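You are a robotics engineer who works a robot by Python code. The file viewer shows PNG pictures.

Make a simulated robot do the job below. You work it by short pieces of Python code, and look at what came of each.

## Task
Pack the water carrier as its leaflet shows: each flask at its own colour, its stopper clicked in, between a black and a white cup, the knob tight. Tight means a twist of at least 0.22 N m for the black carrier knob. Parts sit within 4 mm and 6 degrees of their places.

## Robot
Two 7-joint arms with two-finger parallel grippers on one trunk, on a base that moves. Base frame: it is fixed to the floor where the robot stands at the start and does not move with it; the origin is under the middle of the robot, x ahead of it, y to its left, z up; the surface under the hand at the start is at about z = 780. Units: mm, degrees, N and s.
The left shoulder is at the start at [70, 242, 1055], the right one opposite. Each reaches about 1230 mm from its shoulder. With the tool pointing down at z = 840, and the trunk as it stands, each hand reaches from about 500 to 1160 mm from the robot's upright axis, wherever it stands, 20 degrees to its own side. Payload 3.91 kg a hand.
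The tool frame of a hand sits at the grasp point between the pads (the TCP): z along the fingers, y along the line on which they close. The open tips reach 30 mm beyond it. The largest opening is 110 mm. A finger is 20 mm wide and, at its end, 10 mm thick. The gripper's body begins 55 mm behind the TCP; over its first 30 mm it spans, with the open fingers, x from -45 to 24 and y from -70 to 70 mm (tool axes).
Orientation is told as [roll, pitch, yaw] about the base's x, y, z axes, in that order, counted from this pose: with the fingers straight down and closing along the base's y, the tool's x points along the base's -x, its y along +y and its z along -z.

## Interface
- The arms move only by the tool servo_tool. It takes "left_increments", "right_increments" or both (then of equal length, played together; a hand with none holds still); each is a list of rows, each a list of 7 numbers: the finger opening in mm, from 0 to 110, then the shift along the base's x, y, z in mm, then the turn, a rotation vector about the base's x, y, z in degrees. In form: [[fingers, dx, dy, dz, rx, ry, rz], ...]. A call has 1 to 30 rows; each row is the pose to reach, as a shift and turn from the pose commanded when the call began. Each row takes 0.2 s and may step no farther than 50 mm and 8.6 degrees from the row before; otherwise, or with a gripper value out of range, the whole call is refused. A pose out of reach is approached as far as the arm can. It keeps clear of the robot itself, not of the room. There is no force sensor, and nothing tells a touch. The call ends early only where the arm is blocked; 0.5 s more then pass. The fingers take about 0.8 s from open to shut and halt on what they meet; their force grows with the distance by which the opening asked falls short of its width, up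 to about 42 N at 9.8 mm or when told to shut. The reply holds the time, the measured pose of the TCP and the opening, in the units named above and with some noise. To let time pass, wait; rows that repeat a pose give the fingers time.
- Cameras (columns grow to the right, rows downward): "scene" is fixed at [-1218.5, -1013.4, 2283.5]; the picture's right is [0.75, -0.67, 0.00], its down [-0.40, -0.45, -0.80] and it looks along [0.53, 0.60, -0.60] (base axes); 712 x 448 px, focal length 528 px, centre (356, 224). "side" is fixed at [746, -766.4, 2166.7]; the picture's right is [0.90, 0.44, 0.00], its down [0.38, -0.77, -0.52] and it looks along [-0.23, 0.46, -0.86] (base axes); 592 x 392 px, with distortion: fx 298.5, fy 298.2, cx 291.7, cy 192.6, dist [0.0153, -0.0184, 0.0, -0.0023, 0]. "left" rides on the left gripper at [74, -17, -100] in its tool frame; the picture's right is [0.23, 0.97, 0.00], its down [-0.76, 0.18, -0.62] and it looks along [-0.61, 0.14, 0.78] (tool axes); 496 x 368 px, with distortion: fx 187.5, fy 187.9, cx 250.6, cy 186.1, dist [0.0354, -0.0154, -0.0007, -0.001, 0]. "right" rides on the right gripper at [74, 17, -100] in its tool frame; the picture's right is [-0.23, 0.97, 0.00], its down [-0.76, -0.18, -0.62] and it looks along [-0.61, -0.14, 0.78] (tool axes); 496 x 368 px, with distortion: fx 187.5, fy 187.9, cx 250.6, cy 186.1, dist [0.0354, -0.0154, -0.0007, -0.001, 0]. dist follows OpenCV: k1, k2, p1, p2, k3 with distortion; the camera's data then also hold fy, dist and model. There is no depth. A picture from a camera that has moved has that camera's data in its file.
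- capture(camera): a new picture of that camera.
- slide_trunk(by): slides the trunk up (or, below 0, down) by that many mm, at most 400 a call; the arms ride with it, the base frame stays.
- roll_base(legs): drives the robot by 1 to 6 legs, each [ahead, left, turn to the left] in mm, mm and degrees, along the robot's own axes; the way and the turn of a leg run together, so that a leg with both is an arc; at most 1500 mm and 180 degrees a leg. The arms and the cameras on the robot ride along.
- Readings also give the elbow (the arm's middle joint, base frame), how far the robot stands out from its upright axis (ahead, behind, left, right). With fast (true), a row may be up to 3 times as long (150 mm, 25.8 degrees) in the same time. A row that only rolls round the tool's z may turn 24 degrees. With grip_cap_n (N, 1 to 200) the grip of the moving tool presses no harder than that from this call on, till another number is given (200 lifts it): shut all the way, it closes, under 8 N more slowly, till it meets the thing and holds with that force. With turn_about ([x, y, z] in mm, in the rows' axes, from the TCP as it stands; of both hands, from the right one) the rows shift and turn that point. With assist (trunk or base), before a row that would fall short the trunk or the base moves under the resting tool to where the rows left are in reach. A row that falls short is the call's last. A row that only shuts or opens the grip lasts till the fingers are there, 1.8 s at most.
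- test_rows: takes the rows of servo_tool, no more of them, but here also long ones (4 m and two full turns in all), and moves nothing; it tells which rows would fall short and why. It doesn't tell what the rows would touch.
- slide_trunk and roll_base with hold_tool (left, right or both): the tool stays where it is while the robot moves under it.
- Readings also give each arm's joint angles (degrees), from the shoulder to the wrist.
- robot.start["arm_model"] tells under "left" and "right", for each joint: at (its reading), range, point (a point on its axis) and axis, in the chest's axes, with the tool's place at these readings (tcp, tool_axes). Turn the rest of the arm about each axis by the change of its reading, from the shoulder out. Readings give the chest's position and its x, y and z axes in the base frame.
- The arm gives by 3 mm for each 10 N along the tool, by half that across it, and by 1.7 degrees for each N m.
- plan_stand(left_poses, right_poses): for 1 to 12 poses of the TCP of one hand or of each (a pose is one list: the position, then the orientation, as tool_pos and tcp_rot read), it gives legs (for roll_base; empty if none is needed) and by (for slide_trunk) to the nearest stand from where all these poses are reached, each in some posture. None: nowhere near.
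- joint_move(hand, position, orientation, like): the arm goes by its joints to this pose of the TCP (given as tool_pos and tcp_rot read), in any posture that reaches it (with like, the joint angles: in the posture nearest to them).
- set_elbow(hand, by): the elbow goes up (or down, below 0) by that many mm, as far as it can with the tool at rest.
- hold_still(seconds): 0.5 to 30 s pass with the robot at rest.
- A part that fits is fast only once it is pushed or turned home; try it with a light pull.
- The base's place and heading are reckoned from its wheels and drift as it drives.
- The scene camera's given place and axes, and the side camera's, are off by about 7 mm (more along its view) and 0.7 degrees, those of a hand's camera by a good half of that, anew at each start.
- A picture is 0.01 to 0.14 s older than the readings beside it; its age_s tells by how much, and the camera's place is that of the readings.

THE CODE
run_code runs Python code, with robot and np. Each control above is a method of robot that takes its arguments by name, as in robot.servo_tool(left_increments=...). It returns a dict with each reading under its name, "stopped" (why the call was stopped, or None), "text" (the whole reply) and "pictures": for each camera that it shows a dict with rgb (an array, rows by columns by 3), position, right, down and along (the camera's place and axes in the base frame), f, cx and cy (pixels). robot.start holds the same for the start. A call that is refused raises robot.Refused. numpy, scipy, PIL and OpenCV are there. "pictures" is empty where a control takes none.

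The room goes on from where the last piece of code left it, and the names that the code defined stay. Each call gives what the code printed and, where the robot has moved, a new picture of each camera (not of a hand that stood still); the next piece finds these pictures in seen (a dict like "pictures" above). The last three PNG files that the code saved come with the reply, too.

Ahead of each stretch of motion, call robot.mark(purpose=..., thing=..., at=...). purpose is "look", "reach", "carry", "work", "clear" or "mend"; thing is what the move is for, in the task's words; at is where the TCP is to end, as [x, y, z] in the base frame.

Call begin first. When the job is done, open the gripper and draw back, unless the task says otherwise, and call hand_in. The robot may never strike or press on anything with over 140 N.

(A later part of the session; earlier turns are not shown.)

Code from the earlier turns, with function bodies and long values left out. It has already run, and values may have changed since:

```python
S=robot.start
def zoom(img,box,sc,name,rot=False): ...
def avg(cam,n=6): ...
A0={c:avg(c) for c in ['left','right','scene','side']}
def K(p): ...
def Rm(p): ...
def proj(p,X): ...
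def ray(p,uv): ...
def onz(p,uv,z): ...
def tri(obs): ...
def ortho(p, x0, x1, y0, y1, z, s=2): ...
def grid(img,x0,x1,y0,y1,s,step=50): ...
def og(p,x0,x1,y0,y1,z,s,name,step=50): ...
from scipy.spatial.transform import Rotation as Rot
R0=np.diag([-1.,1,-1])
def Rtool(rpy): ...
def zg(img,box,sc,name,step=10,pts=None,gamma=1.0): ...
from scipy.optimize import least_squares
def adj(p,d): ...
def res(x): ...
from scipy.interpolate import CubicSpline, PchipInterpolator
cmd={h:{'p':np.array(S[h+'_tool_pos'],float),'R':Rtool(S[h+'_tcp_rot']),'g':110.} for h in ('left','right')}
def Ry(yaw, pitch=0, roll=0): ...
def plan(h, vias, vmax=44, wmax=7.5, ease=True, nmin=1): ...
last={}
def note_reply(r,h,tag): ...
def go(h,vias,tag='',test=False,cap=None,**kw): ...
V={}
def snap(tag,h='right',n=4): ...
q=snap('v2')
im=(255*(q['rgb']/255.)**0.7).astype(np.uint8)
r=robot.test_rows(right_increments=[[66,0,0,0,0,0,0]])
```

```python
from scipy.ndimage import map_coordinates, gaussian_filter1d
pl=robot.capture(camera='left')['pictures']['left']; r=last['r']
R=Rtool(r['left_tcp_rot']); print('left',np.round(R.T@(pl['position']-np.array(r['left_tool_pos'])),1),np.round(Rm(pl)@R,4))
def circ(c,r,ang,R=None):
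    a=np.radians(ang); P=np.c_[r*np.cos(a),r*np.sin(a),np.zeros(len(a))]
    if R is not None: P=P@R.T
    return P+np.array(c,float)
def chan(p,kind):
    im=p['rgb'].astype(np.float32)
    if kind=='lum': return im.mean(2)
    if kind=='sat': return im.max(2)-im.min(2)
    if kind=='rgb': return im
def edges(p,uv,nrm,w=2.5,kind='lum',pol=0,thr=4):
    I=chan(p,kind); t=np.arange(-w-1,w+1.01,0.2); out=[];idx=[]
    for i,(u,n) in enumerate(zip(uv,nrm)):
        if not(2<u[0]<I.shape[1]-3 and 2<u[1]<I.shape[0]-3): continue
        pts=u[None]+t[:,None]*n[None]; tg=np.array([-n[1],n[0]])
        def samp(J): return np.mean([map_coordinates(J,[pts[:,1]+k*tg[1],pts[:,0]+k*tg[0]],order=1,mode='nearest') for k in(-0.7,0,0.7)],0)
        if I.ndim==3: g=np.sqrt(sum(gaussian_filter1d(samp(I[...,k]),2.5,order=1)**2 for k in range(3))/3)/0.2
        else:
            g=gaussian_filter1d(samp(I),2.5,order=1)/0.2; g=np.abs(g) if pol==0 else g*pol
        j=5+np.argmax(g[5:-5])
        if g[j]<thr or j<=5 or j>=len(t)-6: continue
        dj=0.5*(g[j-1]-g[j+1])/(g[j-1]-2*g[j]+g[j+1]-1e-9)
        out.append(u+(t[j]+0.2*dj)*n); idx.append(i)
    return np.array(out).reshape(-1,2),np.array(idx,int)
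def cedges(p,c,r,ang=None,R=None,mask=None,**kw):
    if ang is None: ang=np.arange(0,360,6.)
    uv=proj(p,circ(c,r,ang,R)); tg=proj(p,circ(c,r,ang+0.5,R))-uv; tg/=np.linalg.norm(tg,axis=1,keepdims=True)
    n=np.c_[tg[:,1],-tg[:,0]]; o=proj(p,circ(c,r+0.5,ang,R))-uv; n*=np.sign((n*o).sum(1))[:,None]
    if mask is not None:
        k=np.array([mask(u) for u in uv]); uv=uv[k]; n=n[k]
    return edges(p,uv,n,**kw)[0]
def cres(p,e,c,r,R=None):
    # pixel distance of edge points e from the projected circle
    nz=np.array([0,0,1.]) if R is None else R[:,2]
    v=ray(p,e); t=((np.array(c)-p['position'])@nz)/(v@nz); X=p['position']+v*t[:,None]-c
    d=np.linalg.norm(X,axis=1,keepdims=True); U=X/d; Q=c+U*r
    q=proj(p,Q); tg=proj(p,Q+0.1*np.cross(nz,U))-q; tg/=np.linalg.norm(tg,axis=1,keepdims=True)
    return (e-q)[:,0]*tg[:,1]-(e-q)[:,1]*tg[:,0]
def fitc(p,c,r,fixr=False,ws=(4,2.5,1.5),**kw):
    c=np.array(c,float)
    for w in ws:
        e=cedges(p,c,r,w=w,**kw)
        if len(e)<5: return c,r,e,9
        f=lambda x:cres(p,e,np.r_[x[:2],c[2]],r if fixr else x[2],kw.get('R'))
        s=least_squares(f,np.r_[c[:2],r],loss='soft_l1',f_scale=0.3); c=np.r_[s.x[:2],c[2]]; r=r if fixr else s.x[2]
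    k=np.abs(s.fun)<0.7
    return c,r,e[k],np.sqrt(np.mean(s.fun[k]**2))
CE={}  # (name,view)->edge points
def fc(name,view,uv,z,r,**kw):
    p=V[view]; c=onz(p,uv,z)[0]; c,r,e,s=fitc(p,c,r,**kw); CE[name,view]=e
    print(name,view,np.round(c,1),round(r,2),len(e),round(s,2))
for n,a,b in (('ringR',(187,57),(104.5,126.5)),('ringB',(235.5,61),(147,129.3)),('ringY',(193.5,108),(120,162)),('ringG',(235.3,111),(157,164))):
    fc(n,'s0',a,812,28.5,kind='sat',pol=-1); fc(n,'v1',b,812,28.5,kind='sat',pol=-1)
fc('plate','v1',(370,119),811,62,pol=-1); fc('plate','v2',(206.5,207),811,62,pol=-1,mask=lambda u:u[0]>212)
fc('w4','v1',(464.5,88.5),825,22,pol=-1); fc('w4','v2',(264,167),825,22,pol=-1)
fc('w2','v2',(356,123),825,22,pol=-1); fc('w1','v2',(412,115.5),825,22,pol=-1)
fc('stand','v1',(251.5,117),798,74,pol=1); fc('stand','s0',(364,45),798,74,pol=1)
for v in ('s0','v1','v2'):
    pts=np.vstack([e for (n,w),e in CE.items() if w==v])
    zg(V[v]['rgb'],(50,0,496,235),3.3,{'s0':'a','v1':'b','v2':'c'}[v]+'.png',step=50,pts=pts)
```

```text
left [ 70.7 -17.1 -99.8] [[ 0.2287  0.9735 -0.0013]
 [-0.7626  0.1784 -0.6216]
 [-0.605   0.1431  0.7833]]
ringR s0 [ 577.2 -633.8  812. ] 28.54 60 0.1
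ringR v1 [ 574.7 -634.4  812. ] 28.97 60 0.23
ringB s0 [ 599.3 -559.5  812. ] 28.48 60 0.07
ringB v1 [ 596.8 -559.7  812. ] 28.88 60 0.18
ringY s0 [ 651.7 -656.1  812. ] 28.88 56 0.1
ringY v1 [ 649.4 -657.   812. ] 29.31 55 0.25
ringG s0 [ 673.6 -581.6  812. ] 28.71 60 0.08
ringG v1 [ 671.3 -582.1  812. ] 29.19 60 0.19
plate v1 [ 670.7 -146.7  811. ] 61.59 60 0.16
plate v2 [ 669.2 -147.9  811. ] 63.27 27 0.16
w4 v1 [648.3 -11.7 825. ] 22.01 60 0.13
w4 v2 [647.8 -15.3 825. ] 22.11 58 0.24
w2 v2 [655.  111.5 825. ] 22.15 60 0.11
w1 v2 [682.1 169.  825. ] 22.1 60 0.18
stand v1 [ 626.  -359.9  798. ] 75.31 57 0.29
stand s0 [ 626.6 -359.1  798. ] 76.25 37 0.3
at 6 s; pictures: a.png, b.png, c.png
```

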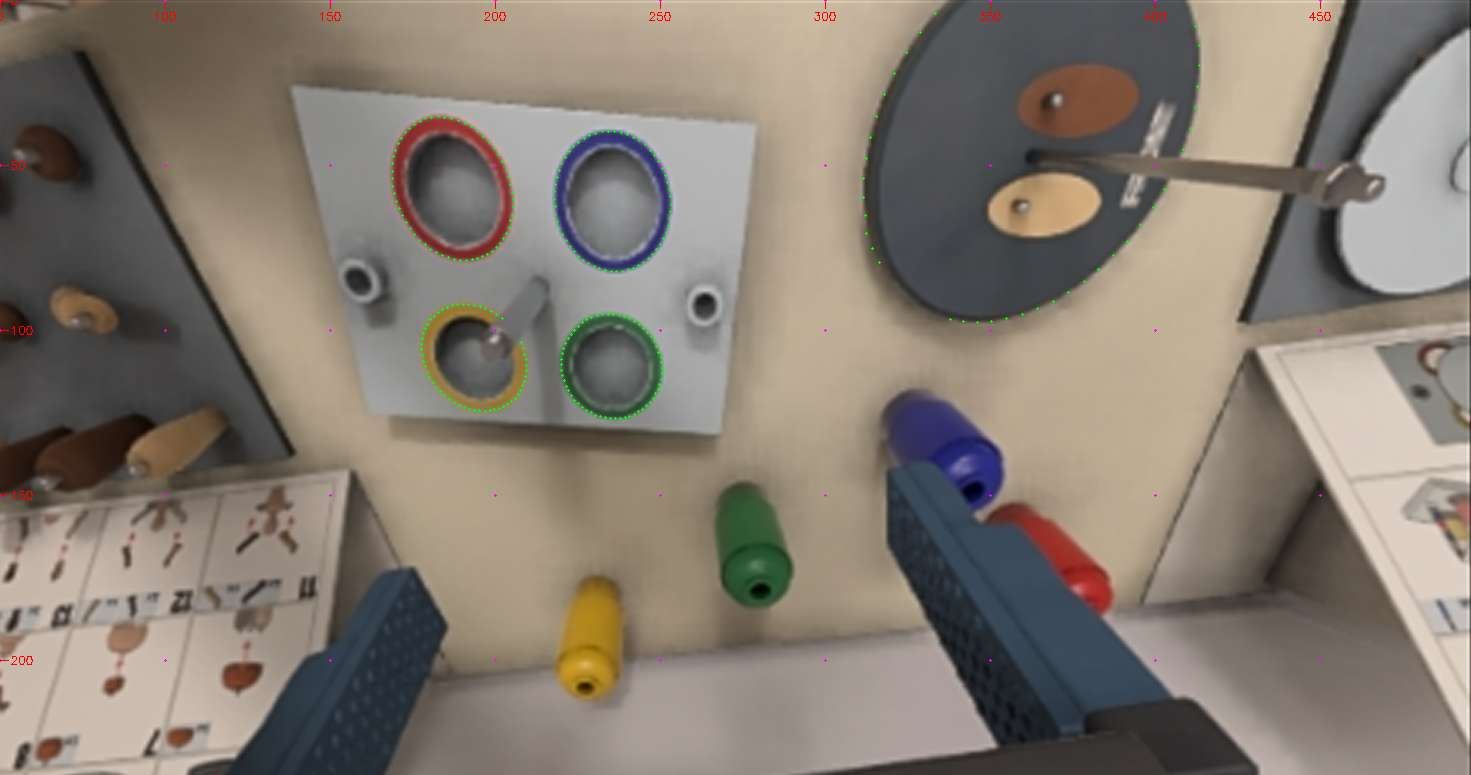

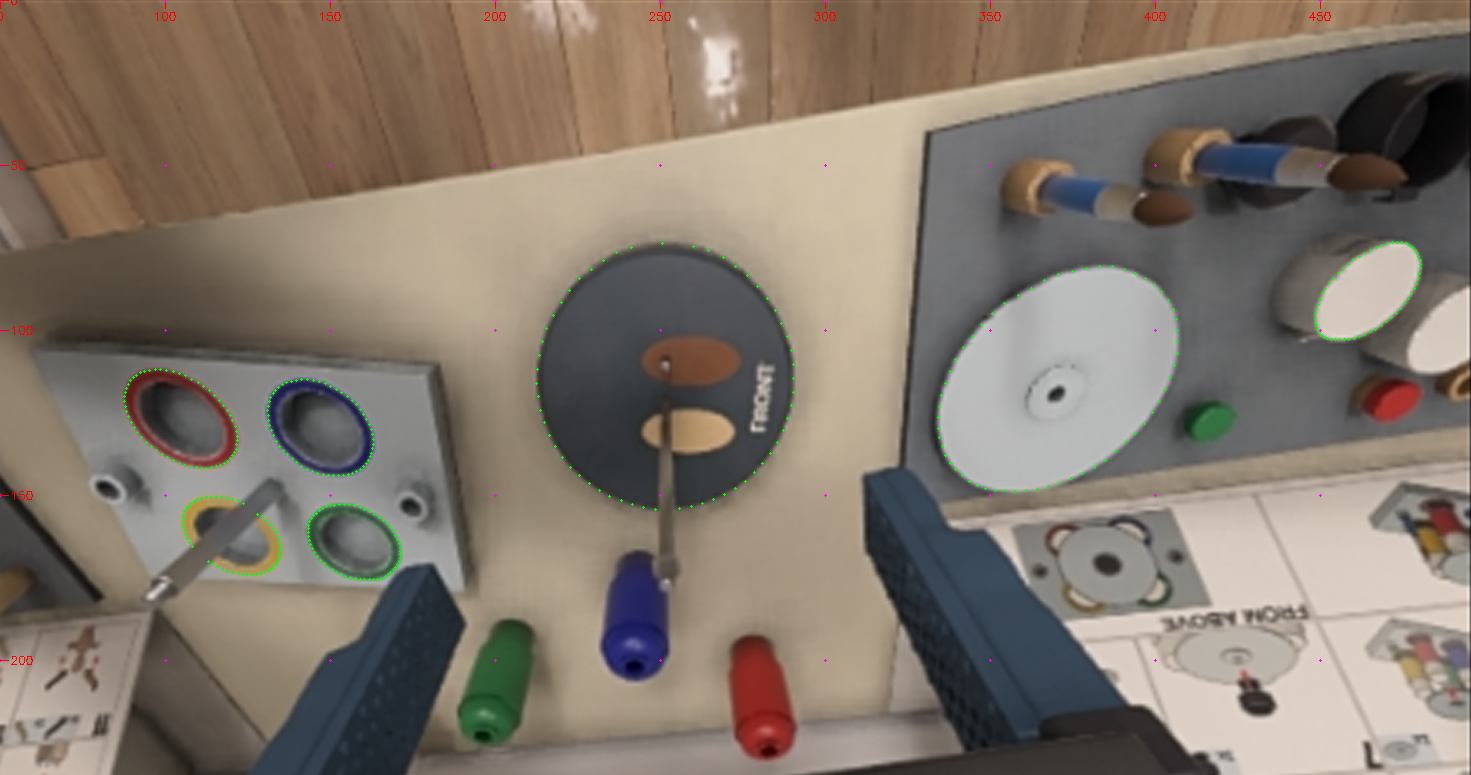

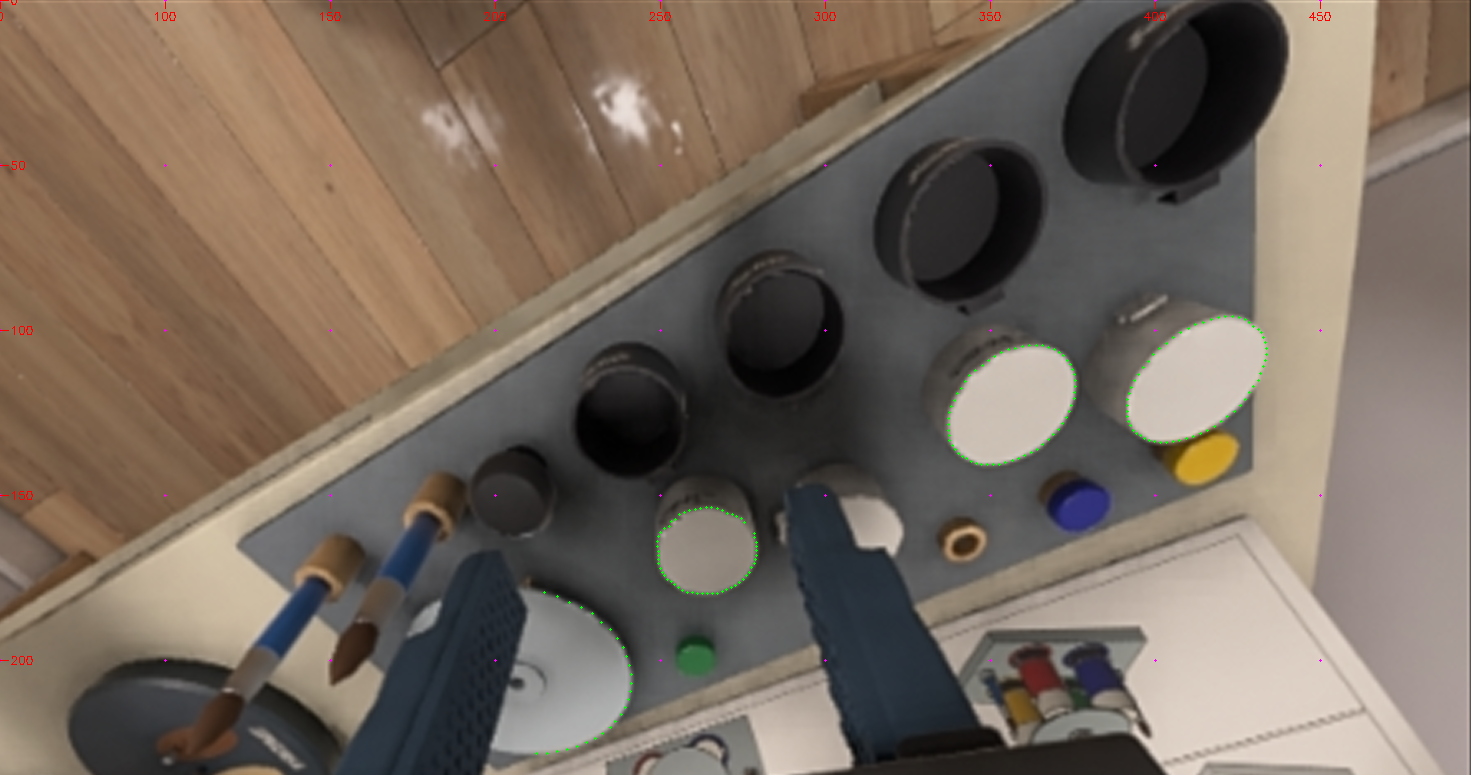

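```python
def orth(M):
    U,_,Vt=np.linalg.svd(M); return U@Vt
HE0={'right':(np.array([72.8,17.6,-101.0]),orth(np.mean([Rm(V[v])@V[v]['R'] for v in('s0','v1','v2')],0)))}
def campose(q,he,d=None):
    t0,C0=HE0[q['hand']]; t=t0+he[:3]; C=C0@Rot.from_rotvec(np.radians(he[3:6])).as_matrix().T
    R=q['R']; T=q['tcp']
    if d is not None: R=Rot.from_rotvec(np.radians(d[3:])).as_matrix()@R; T=T+d[:3]
    o=dict(q); o['position']=T+R@t; M=C@R.T; o['right'],o['down'],o['along']=M; return o
PT={('gm','s0'):(280.3,178.7),('gm','v1'):(196.1,222.8),('bm','v1'):(242.1,201.7),('bm','s0'):(344.7,149),
    ('t_nr','v1'):(331.3,40),('t_nr','v2'):(122.3,164.5),('ph','v1'):(370.1,119.1),('ph','v2'):(206.6,206.8),
    ('sockL','s0'):(263.5,92.4),('sockL','v1'):(174.3,153.2),('sockR','s0'):(158.4,84.8),('sockR','v1'):(82.5,148.2)}
CIRC={'ringR':[576,-634,812,28.6],'ringB':[598,-559.6,812,28.6],'ringY':[650.5,-656.5,812,28.6],'ringG':[672.5,-582,812,28.6],
      'plate':[670,-147,811,62],'w4':[648,-14,825,22],'w2':[655,111.5,825,22],'w1':[682,169,825,22]}
SAME=[(['ringR','ringB','ringY','ringG'],[2,3]),(['w4','w2','w1'],[2,3])]
HE={'right':np.zeros(6)}; DV={}
FING=[]  # (view, uv, sx, sy)
def bundle(views,sp=0.25,sr=0.05,verbose=True):
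    cn=[n for n in CIRC if any((n,v) in CE for v in views)]
    pn=sorted({n for n,v in PT if v in views}); pn=[n for n in pn if sum((n,v) in PT for v in views)>1]
    P0=[tri([(campose(V[v],HE['right']),PT[n,v]) for v in views if (n,v) in PT])[0] for n in pn]
    nv=len(views)
    def un(x):
        he=x[:6]; d=x[6:6+6*nv].reshape(nv,6); k=6+6*nv; C=x[k:k+4*len(cn)].reshape(-1,4); k+=4*len(cn); return he,d,C,x[k:k+3*len(pn)].reshape(-1,3),x[-2:]
    def f(x):
        he,d,C,Pp,fg=un(x); cams={v:campose(V[v],he,d[i]) for i,v in enumerate(views)}; r=[]
        for n,c in zip(cn,C):
            for v in views:
                if (n,v) in CE: e=CE[n,v][::2]; r.append(cres(cams[v],e,c[:3],c[3])/0.5)
        for n,X in zip(pn,Pp):
            for v in views:
                if (n,v) in PT: r.append((proj(cams[v],X)[0]-PT[n,v])/0.35)
        for v,uv,sx,sy in FING:
            q=V[v]; X=q['tcp']+q['R']@np.array([sx*fg[0],sy*(q['w']/2+fg[1]),30.])
            r.append((proj(campose(q,he),X)[0]-uv)/0.7)
        r.append([(fg[0]-10)/1.5,fg[1]/1.])
        for grp,ks in SAME:
            g=[n for n in grp if n in cn]
            for n in g[1:]:
                r.append([(C[cn.index(n)][k]-C[cn.index(g[0])][k])/0.1 for k in ks])
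        r+=[he[:3]/2.5,he[3:]/0.35,(d[:,:3]/sp).ravel(),(d[:,3:]/sr).ravel()]
        return np.concatenate(r)
    x0=np.r_[HE['right'],np.zeros(6*nv),np.ravel([CIRC[n] for n in cn]),np.ravel(P0),10,0]
    s=least_squares(f,x0,loss='soft_l1',x_scale='jac'); he,d,C,Pp,fg=un(s.x)
    sd=np.sqrt(np.diag(np.linalg.pinv(s.jac.T@s.jac))); she,_,sC,sP,_=un(sd)
    HE['right']=he
    for i,v in enumerate(views): DV[v]=d[i]
    for n,c in zip(cn,C): CIRC[n]=c.copy()
    if verbose:
        print('cost',round(s.cost,1),'n',len(s.fun),'he',np.round(he,2),'sd',np.round(she,2),'cam',np.round(HE0['right'][0]+he[:3],2),'fg',np.round(fg,2))
        for i,v in enumerate(views): print(v,np.round(d[i],2))
        for n,c,sc in zip(cn,C,sC): print(n,np.round(c,2),np.round(sc,2))
        for n,X in zip(pn,Pp): print(n,np.round(X,1))
bundle(['s0','v1','v2'])
def cam(v): return campose(V[v],HE[V[v]['hand']],DV.get(v))
for v,nm in (('s0','a'),('v2','b')):
    q=V[v]; c=campose(q,HE['right']); pts=[]
    for sy in(-1,1):
        for sx in(-1,1):
            for z in np.arange(30,-30,-5.): pts.append(q['tcp']+q['R']@np.array([10*sx,sy*q['w']/2,z]))
        pts.append(q['tcp']+q['R']@np.array([10,sy*(q['w']/2+10),30]))
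    zg(q['rgb'],(140,130,360,240),7,nm+'.png',pts=proj(c,pts),gamma=0.7)
```

```text
cost 23.5 n 459 he [ 0.65  0.42 -0.01 -0.13  0.67  0.01] sd [2.56 2.14 2.5  0.13 0.24 0.11] cam [  73.45   18.02 -101.01] fg [10.  0.]
s0 [ 0.03  0.01  0.01 -0.   -0.    0.02]
v1 [-0.04 -0.02 -0.06  0.    0.01 -0.03]
v2 [ 0.01  0.02  0.06 -0.   -0.    0.  ]
ringR [ 570.73 -633.54  809.45   28.81] [3.04 2.43 2.75 0.11]
ringB [ 592.82 -558.88  809.45   28.75] [2.98 2.33 2.75 0.12]
ringY [ 645.26 -655.51  809.45   28.89] [3.07 2.36 2.76 0.14]
ringG [ 667.14 -580.83  809.44   28.82] [3.04 2.27 2.76 0.13]
plate [ 666.69 -144.74  807.83   61.8 ] [2.41 2.15 2.92 0.22]
w4 [642.71 -12.5  826.1   21.84] [2.37 2.12 2.91 0.11]
w2 [650.58 112.66 826.11  21.85] [2.31 2.04 2.91 0.12]
w1 [677.51 169.46 826.1   21.84] [2.25 2.07 2.91 0.12]
bm [ 746.5 -406.8  887.8]
gm [ 782.2 -520.2  889.3]
ph [ 666.2 -144.5  811.5]
sockL [ 643.3 -522.9  825. ]
sockR [ 593.7 -691.2  825.1]
t_nr [ 533.4 -211.1  790.6]
at 6 s; pictures: a.png, b.png
```

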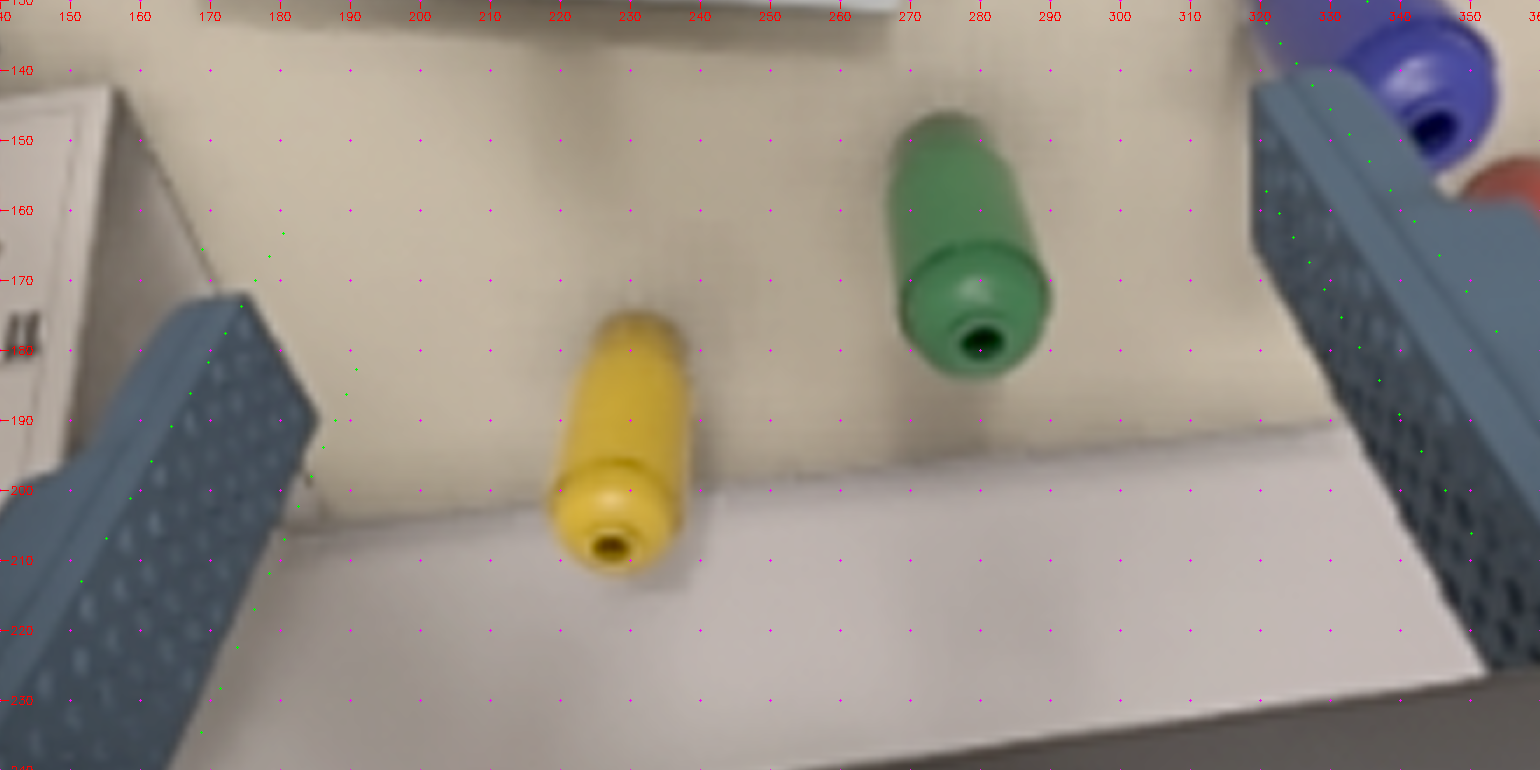

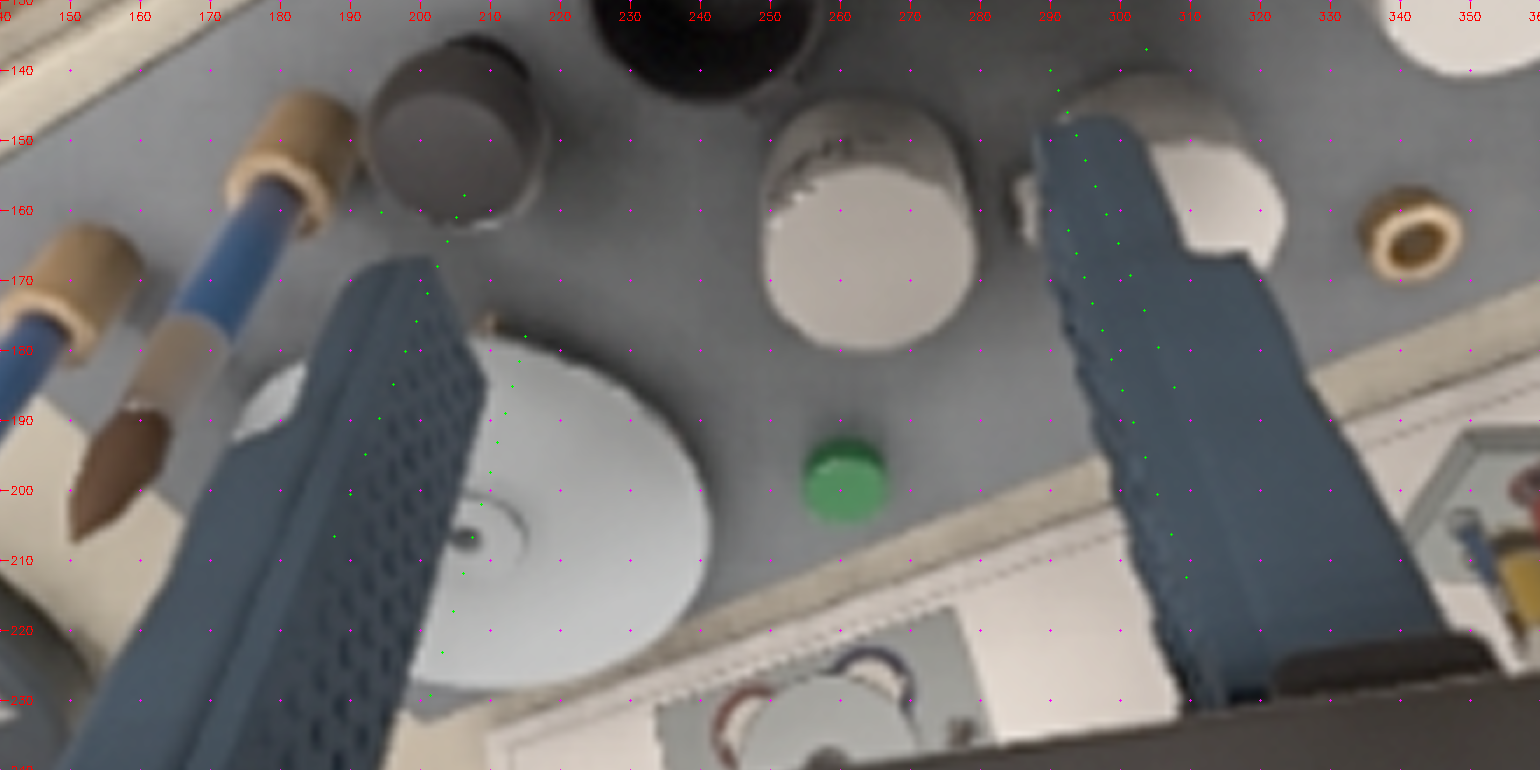

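```python
FING[:]=[('s0',(175.2,171.8),1,-1),('s0',(185.5,189.6),-1,-1),('s0',(318.7,142.3),1,1),('s0',(318.9,165.2),-1,1),
      ('v1',(181,170.7),1,-1),('v1',(191,189),-1,-1),('v1',(311.3,143.8),1,1),('v1',(312,166),-1,1),
      ('v2',(201.7,166.6),1,-1),('v2',(209.6,184.3),-1,-1),('v2',(287.5,148.5),1,1)]
bundle(['s0','v1','v2'])
for v,uv,sx,sy in FING:
    q=V[v]; X=q['tcp']+q['R']@np.array([sx*10,sy*(q['w']/2),30.]); print(v,sx,sy,np.round(proj(campose(q,HE['right']),X)[0]-uv,1))
def showf(v,nm,box=(140,100,360,240),extra=None,sc=7):
    q=V[v]; c=campose(q,HE[q['hand']]); pts=[]
    for sy in(-1,1):
        for sx in(-1,1):
            for z in np.arange(30,-30,-5.): pts.append(q['tcp']+q['R']@np.array([10*sx,sy*q['w']/2,z]))
        pts.append(q['tcp']+q['R']@np.array([10,sy*(q['w']/2+10),30]))
    if extra is not None: pts=np.vstack([pts,extra])
    zg(q['rgb'],box,sc,nm+'.png',pts=proj(c,pts),gamma=0.7)
showf('s0','a');showf('v2','b')
```

```text
cost 29.5 n 481 he [ 3.48  4.14  6.38 -0.16  0.57  0.11] sd [1.25 0.52 1.81 0.13 0.23 0.1 ] cam [ 76.28  21.74 -94.62] fg [9.36 0.36]
s0 [-0.02 -0.01  0.01 -0.    0.01  0.02]
v1 [ 0.11  0.   -0.02  0.01 -0.01 -0.04]
v2 [-0.08  0.01  0.01  0.    0.01 -0.  ]
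ringR [ 568.23 -629.58  803.12   28.8 ] [1.59 0.89 2.09 0.11]
ringB [ 590.45 -555.01  803.12   28.74] [1.52 0.74 2.09 0.12]
ringY [ 642.72 -651.74  803.12   28.89] [1.65 0.95 2.1  0.14]
ringG [ 664.75 -577.13  803.12   28.82] [1.61 0.79 2.1  0.13]
plate [ 665.34 -140.79  801.45   61.93] [1.11 0.78 1.87 0.19]
w4 [641.54  -8.3  819.78  21.87] [1.02 0.79 1.91 0.09]
w2 [649.69 116.91 819.78  21.87] [0.98 0.85 1.91 0.11]
w1 [676.76 173.73 819.78  21.87] [1.   0.96 1.91 0.1 ]
bm [ 744.2 -403.3  881.9]
gm [ 779.6 -516.7  883.5]
ph [ 664.9 -140.5  805. ]
sockL [ 640.9 -519.2  818.9]
sockR [ 591.1 -687.3  818.7]
t_nr [ 531.8 -206.9  783.8]
s0 1 -1 [ 0.1 -0.6]
s0 -1 -1 [0.9 0.8]
s0 1 1 [-0.7 -1. ]
s0 -1 1 [-0.6 -0.1]
v1 1 -1 [ 0.1 -0.7]
v1 -1 -1 [0.8 0.4]
v1 1 1 [-0.5 -0.9]
v1 -1 1 [-0.3  0.3]
v2 1 -1 [-0.1 -0.8]
v2 -1 -1 [1.2 1.5]
v2 1 1 [-0.8 -0.5]
at 6 s; pictures: a.png, b.png
```

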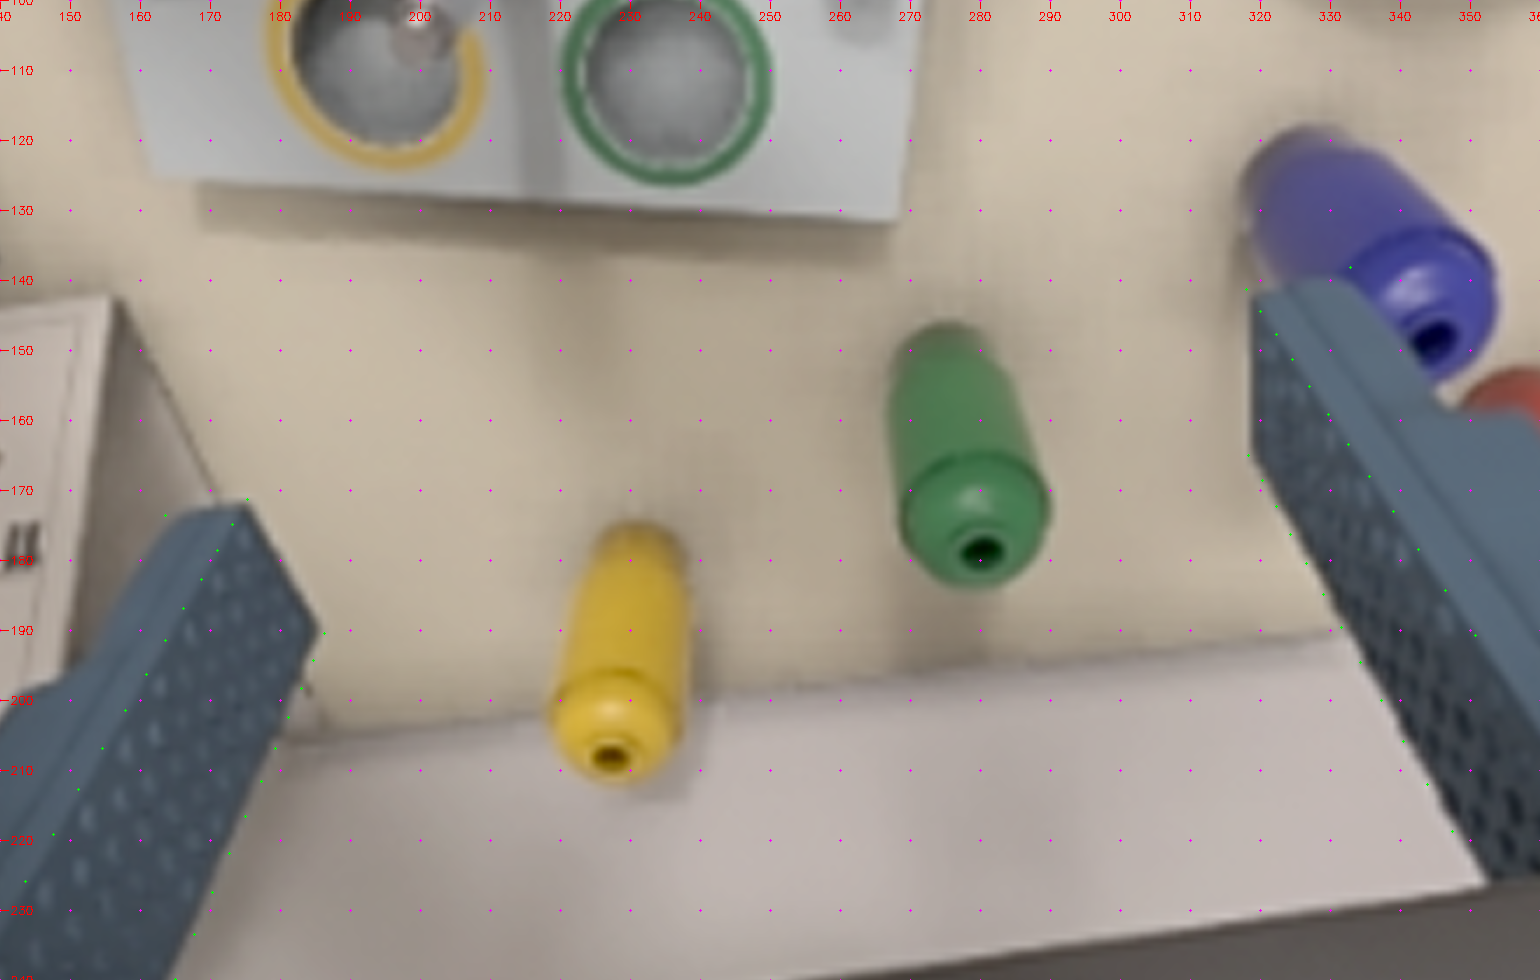

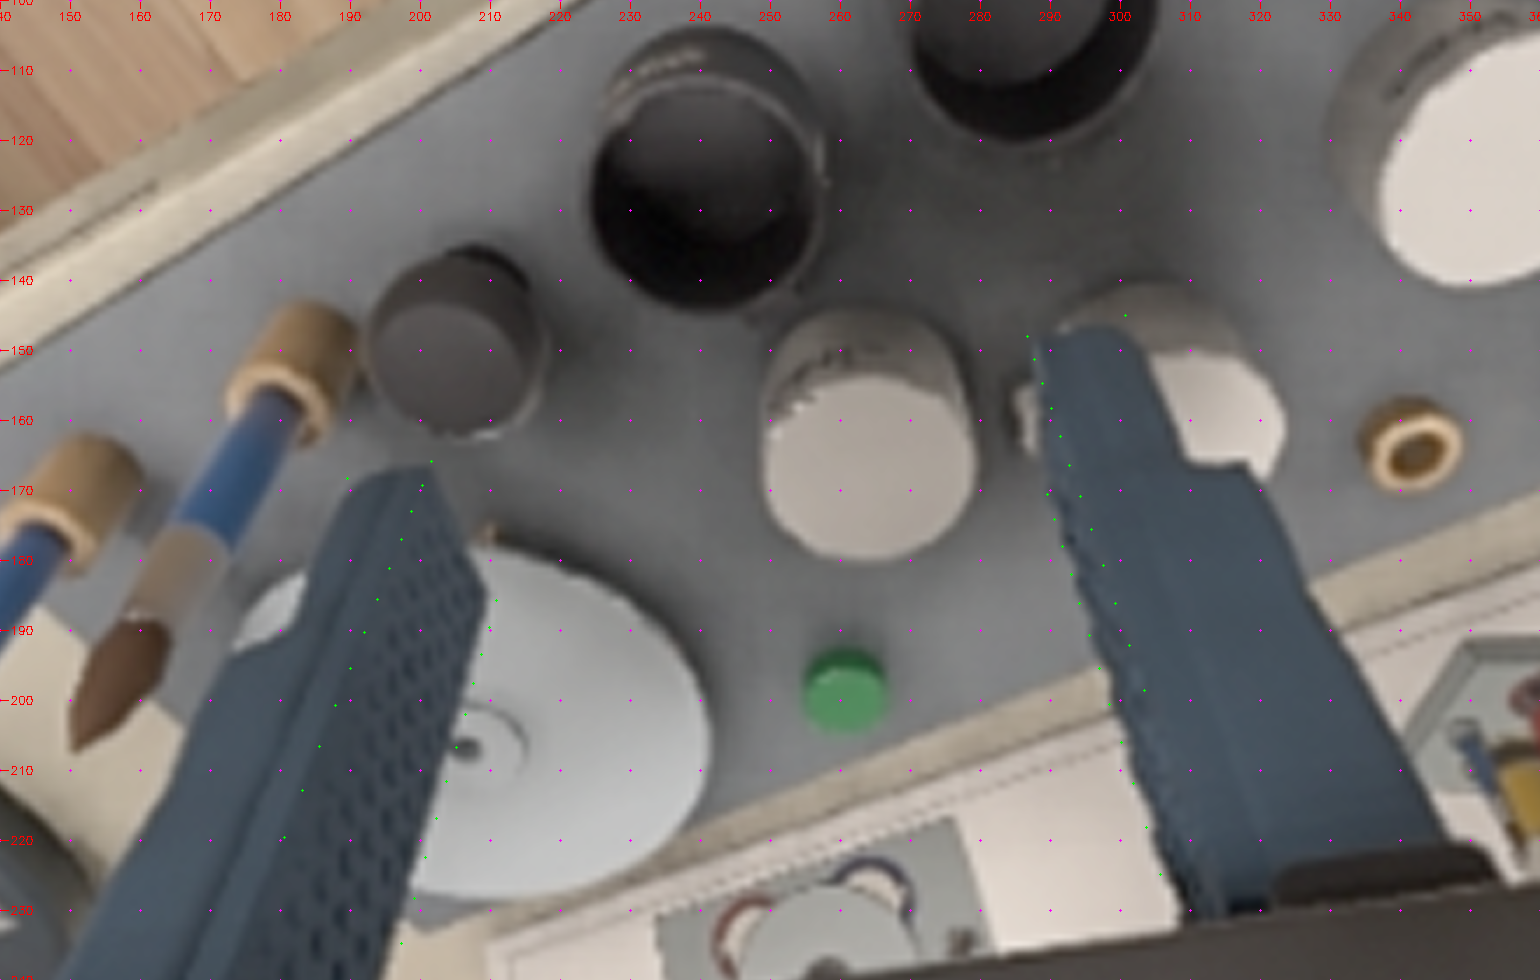

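```python
def fc(name,view,uv,z,r,store=True,**kw):
    p=cam(view); c=onz(p,uv,z)[0] if len(uv)==2 else np.array([uv[0],uv[1],z]); c,r,e,s=fitc(p,c,r,**kw)
    if store: CE[name,view]=e
    print(name,view,np.round(c,2),round(r,2),len(e),round(s,2)); return c,r,e
def gam(p,g=0.6):
    q=dict(p); q['rgb']=(255*(p['rgb']/255.)**g).astype(np.uint8); return q
og(gam(cam('v2')),540,630,-100,210,819.8,5,'a.png',step=10)
og(cam('s0'),520,720,-720,-490,803.1,5,'b.png',step=10)
og(cam('v1'),520,720,-720,-490,803.1,5,'c.png',step=10)
```

```text
at 6 s; pictures: a.png, b.png, c.png
```

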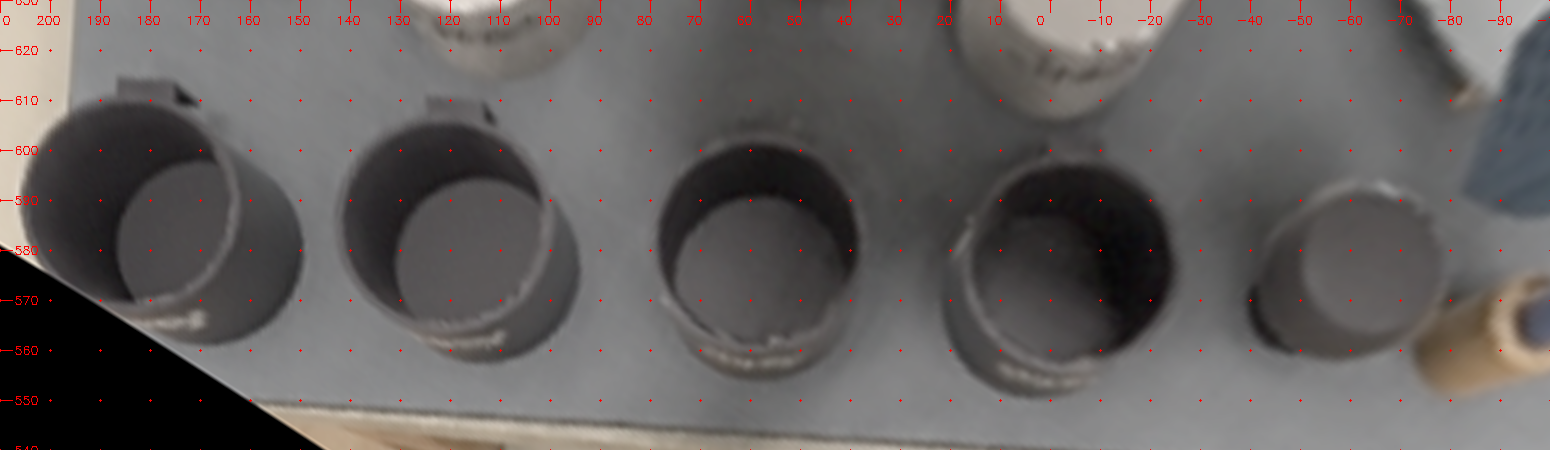

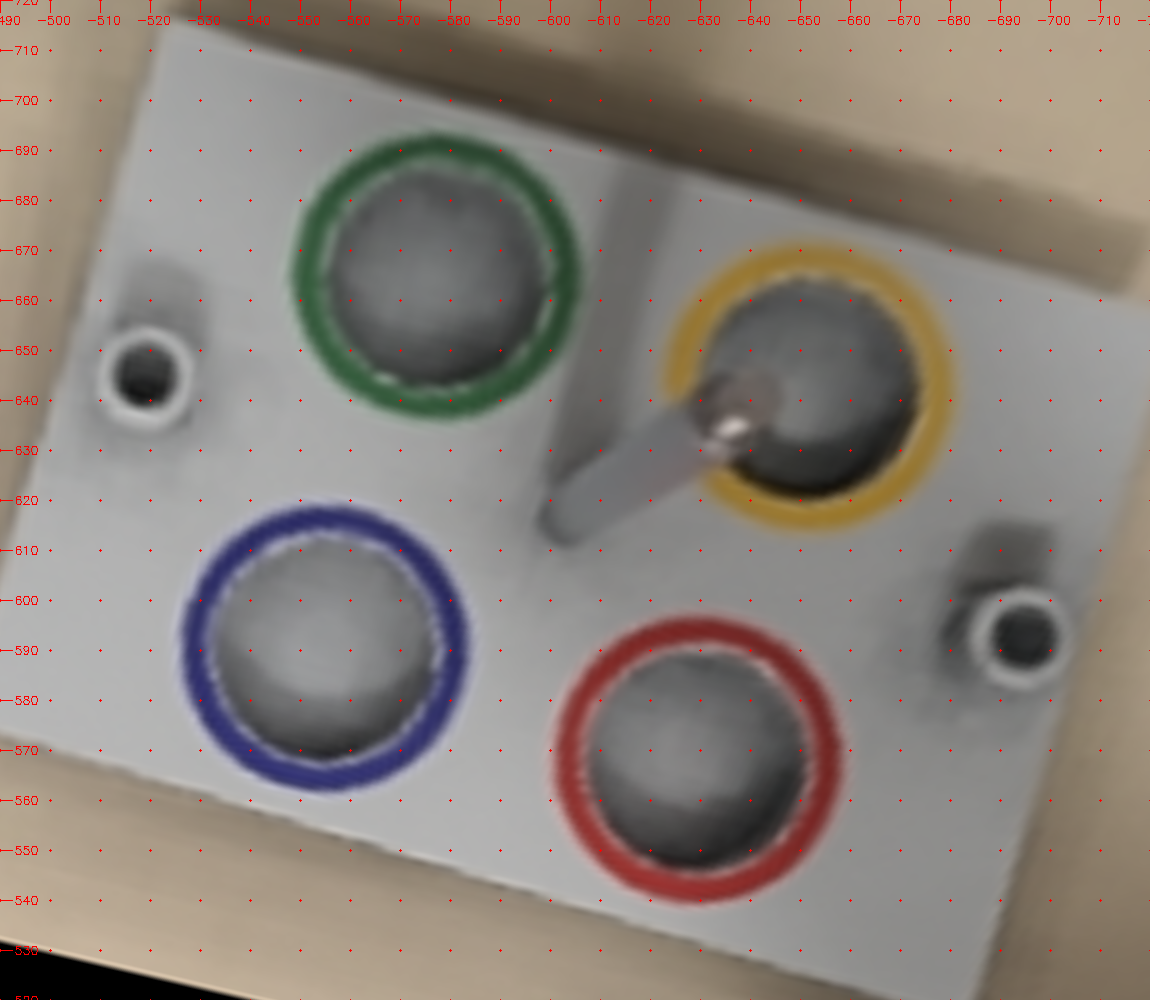

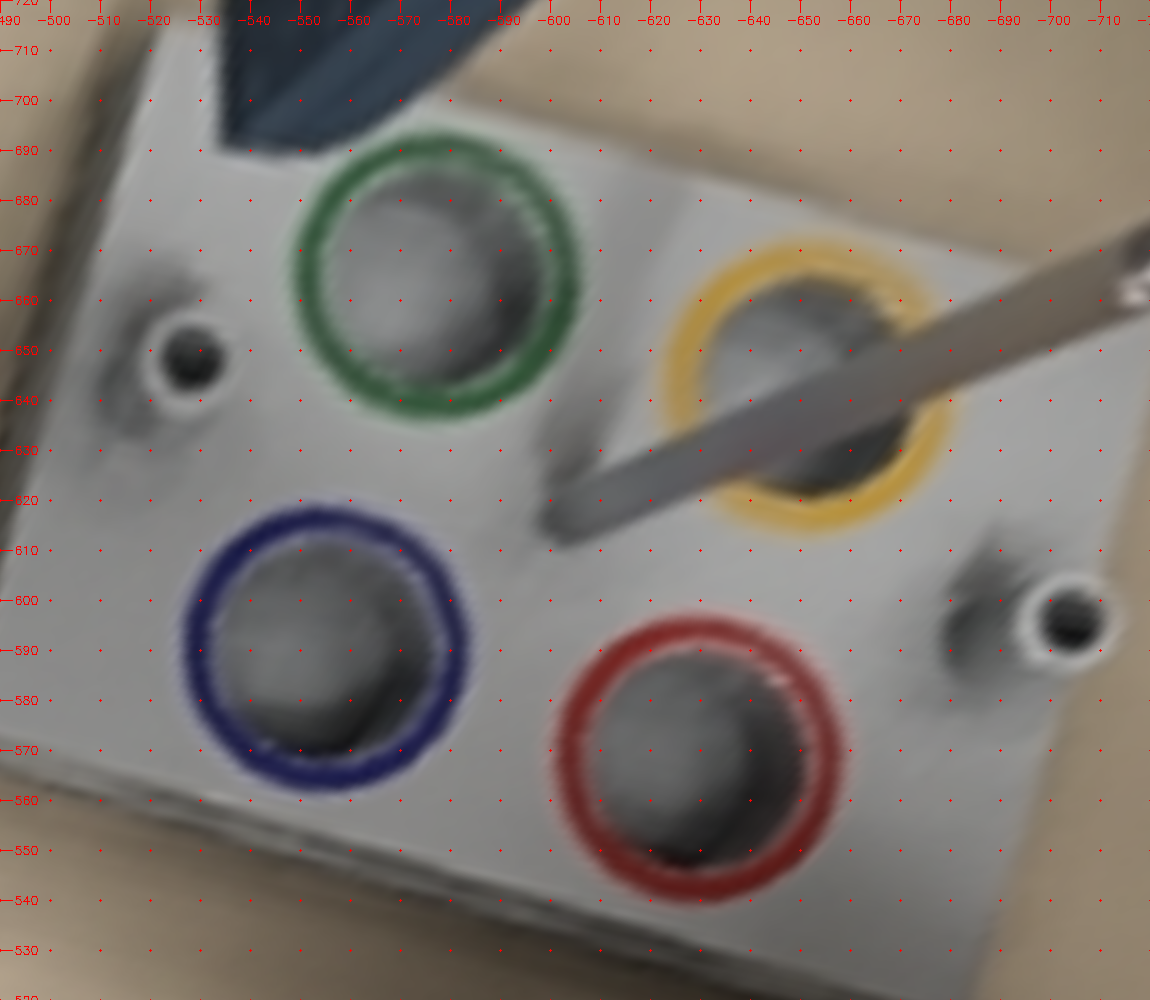

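```python
def off(h='right'): return last[h][0]-cmd[h]['p']
K4=np.array([577.5,-4.3]); 
robot.mark(purpose='reach',thing='black cup',at=[577.5,-4.3,838])
o=off()
r=go('right',[(np.r_[K4,868]-o,Ry(-48.8),58)],'v3')
q=snap('v3')
zg(q['rgb'],(100,0,496,240),4,'a.png',gamma=0.6)
og(gam(cam('v3')),540,740,-100,210,819.8,4,'b.png',step=10)
```

```text
v3 t 7.9 pos [573.5  -7.  866.2] err [-0.7  0.2  1.6] rot [-0.4, 0.2, -48.7] rerr [-0.1  0.4  0.1] w 57.8 J [86.5, 32.9, -85.9, 125.0, -91.4, 93.6, -39.2]
at 8 s; pictures: scene, right, side, a.png, b.png
```

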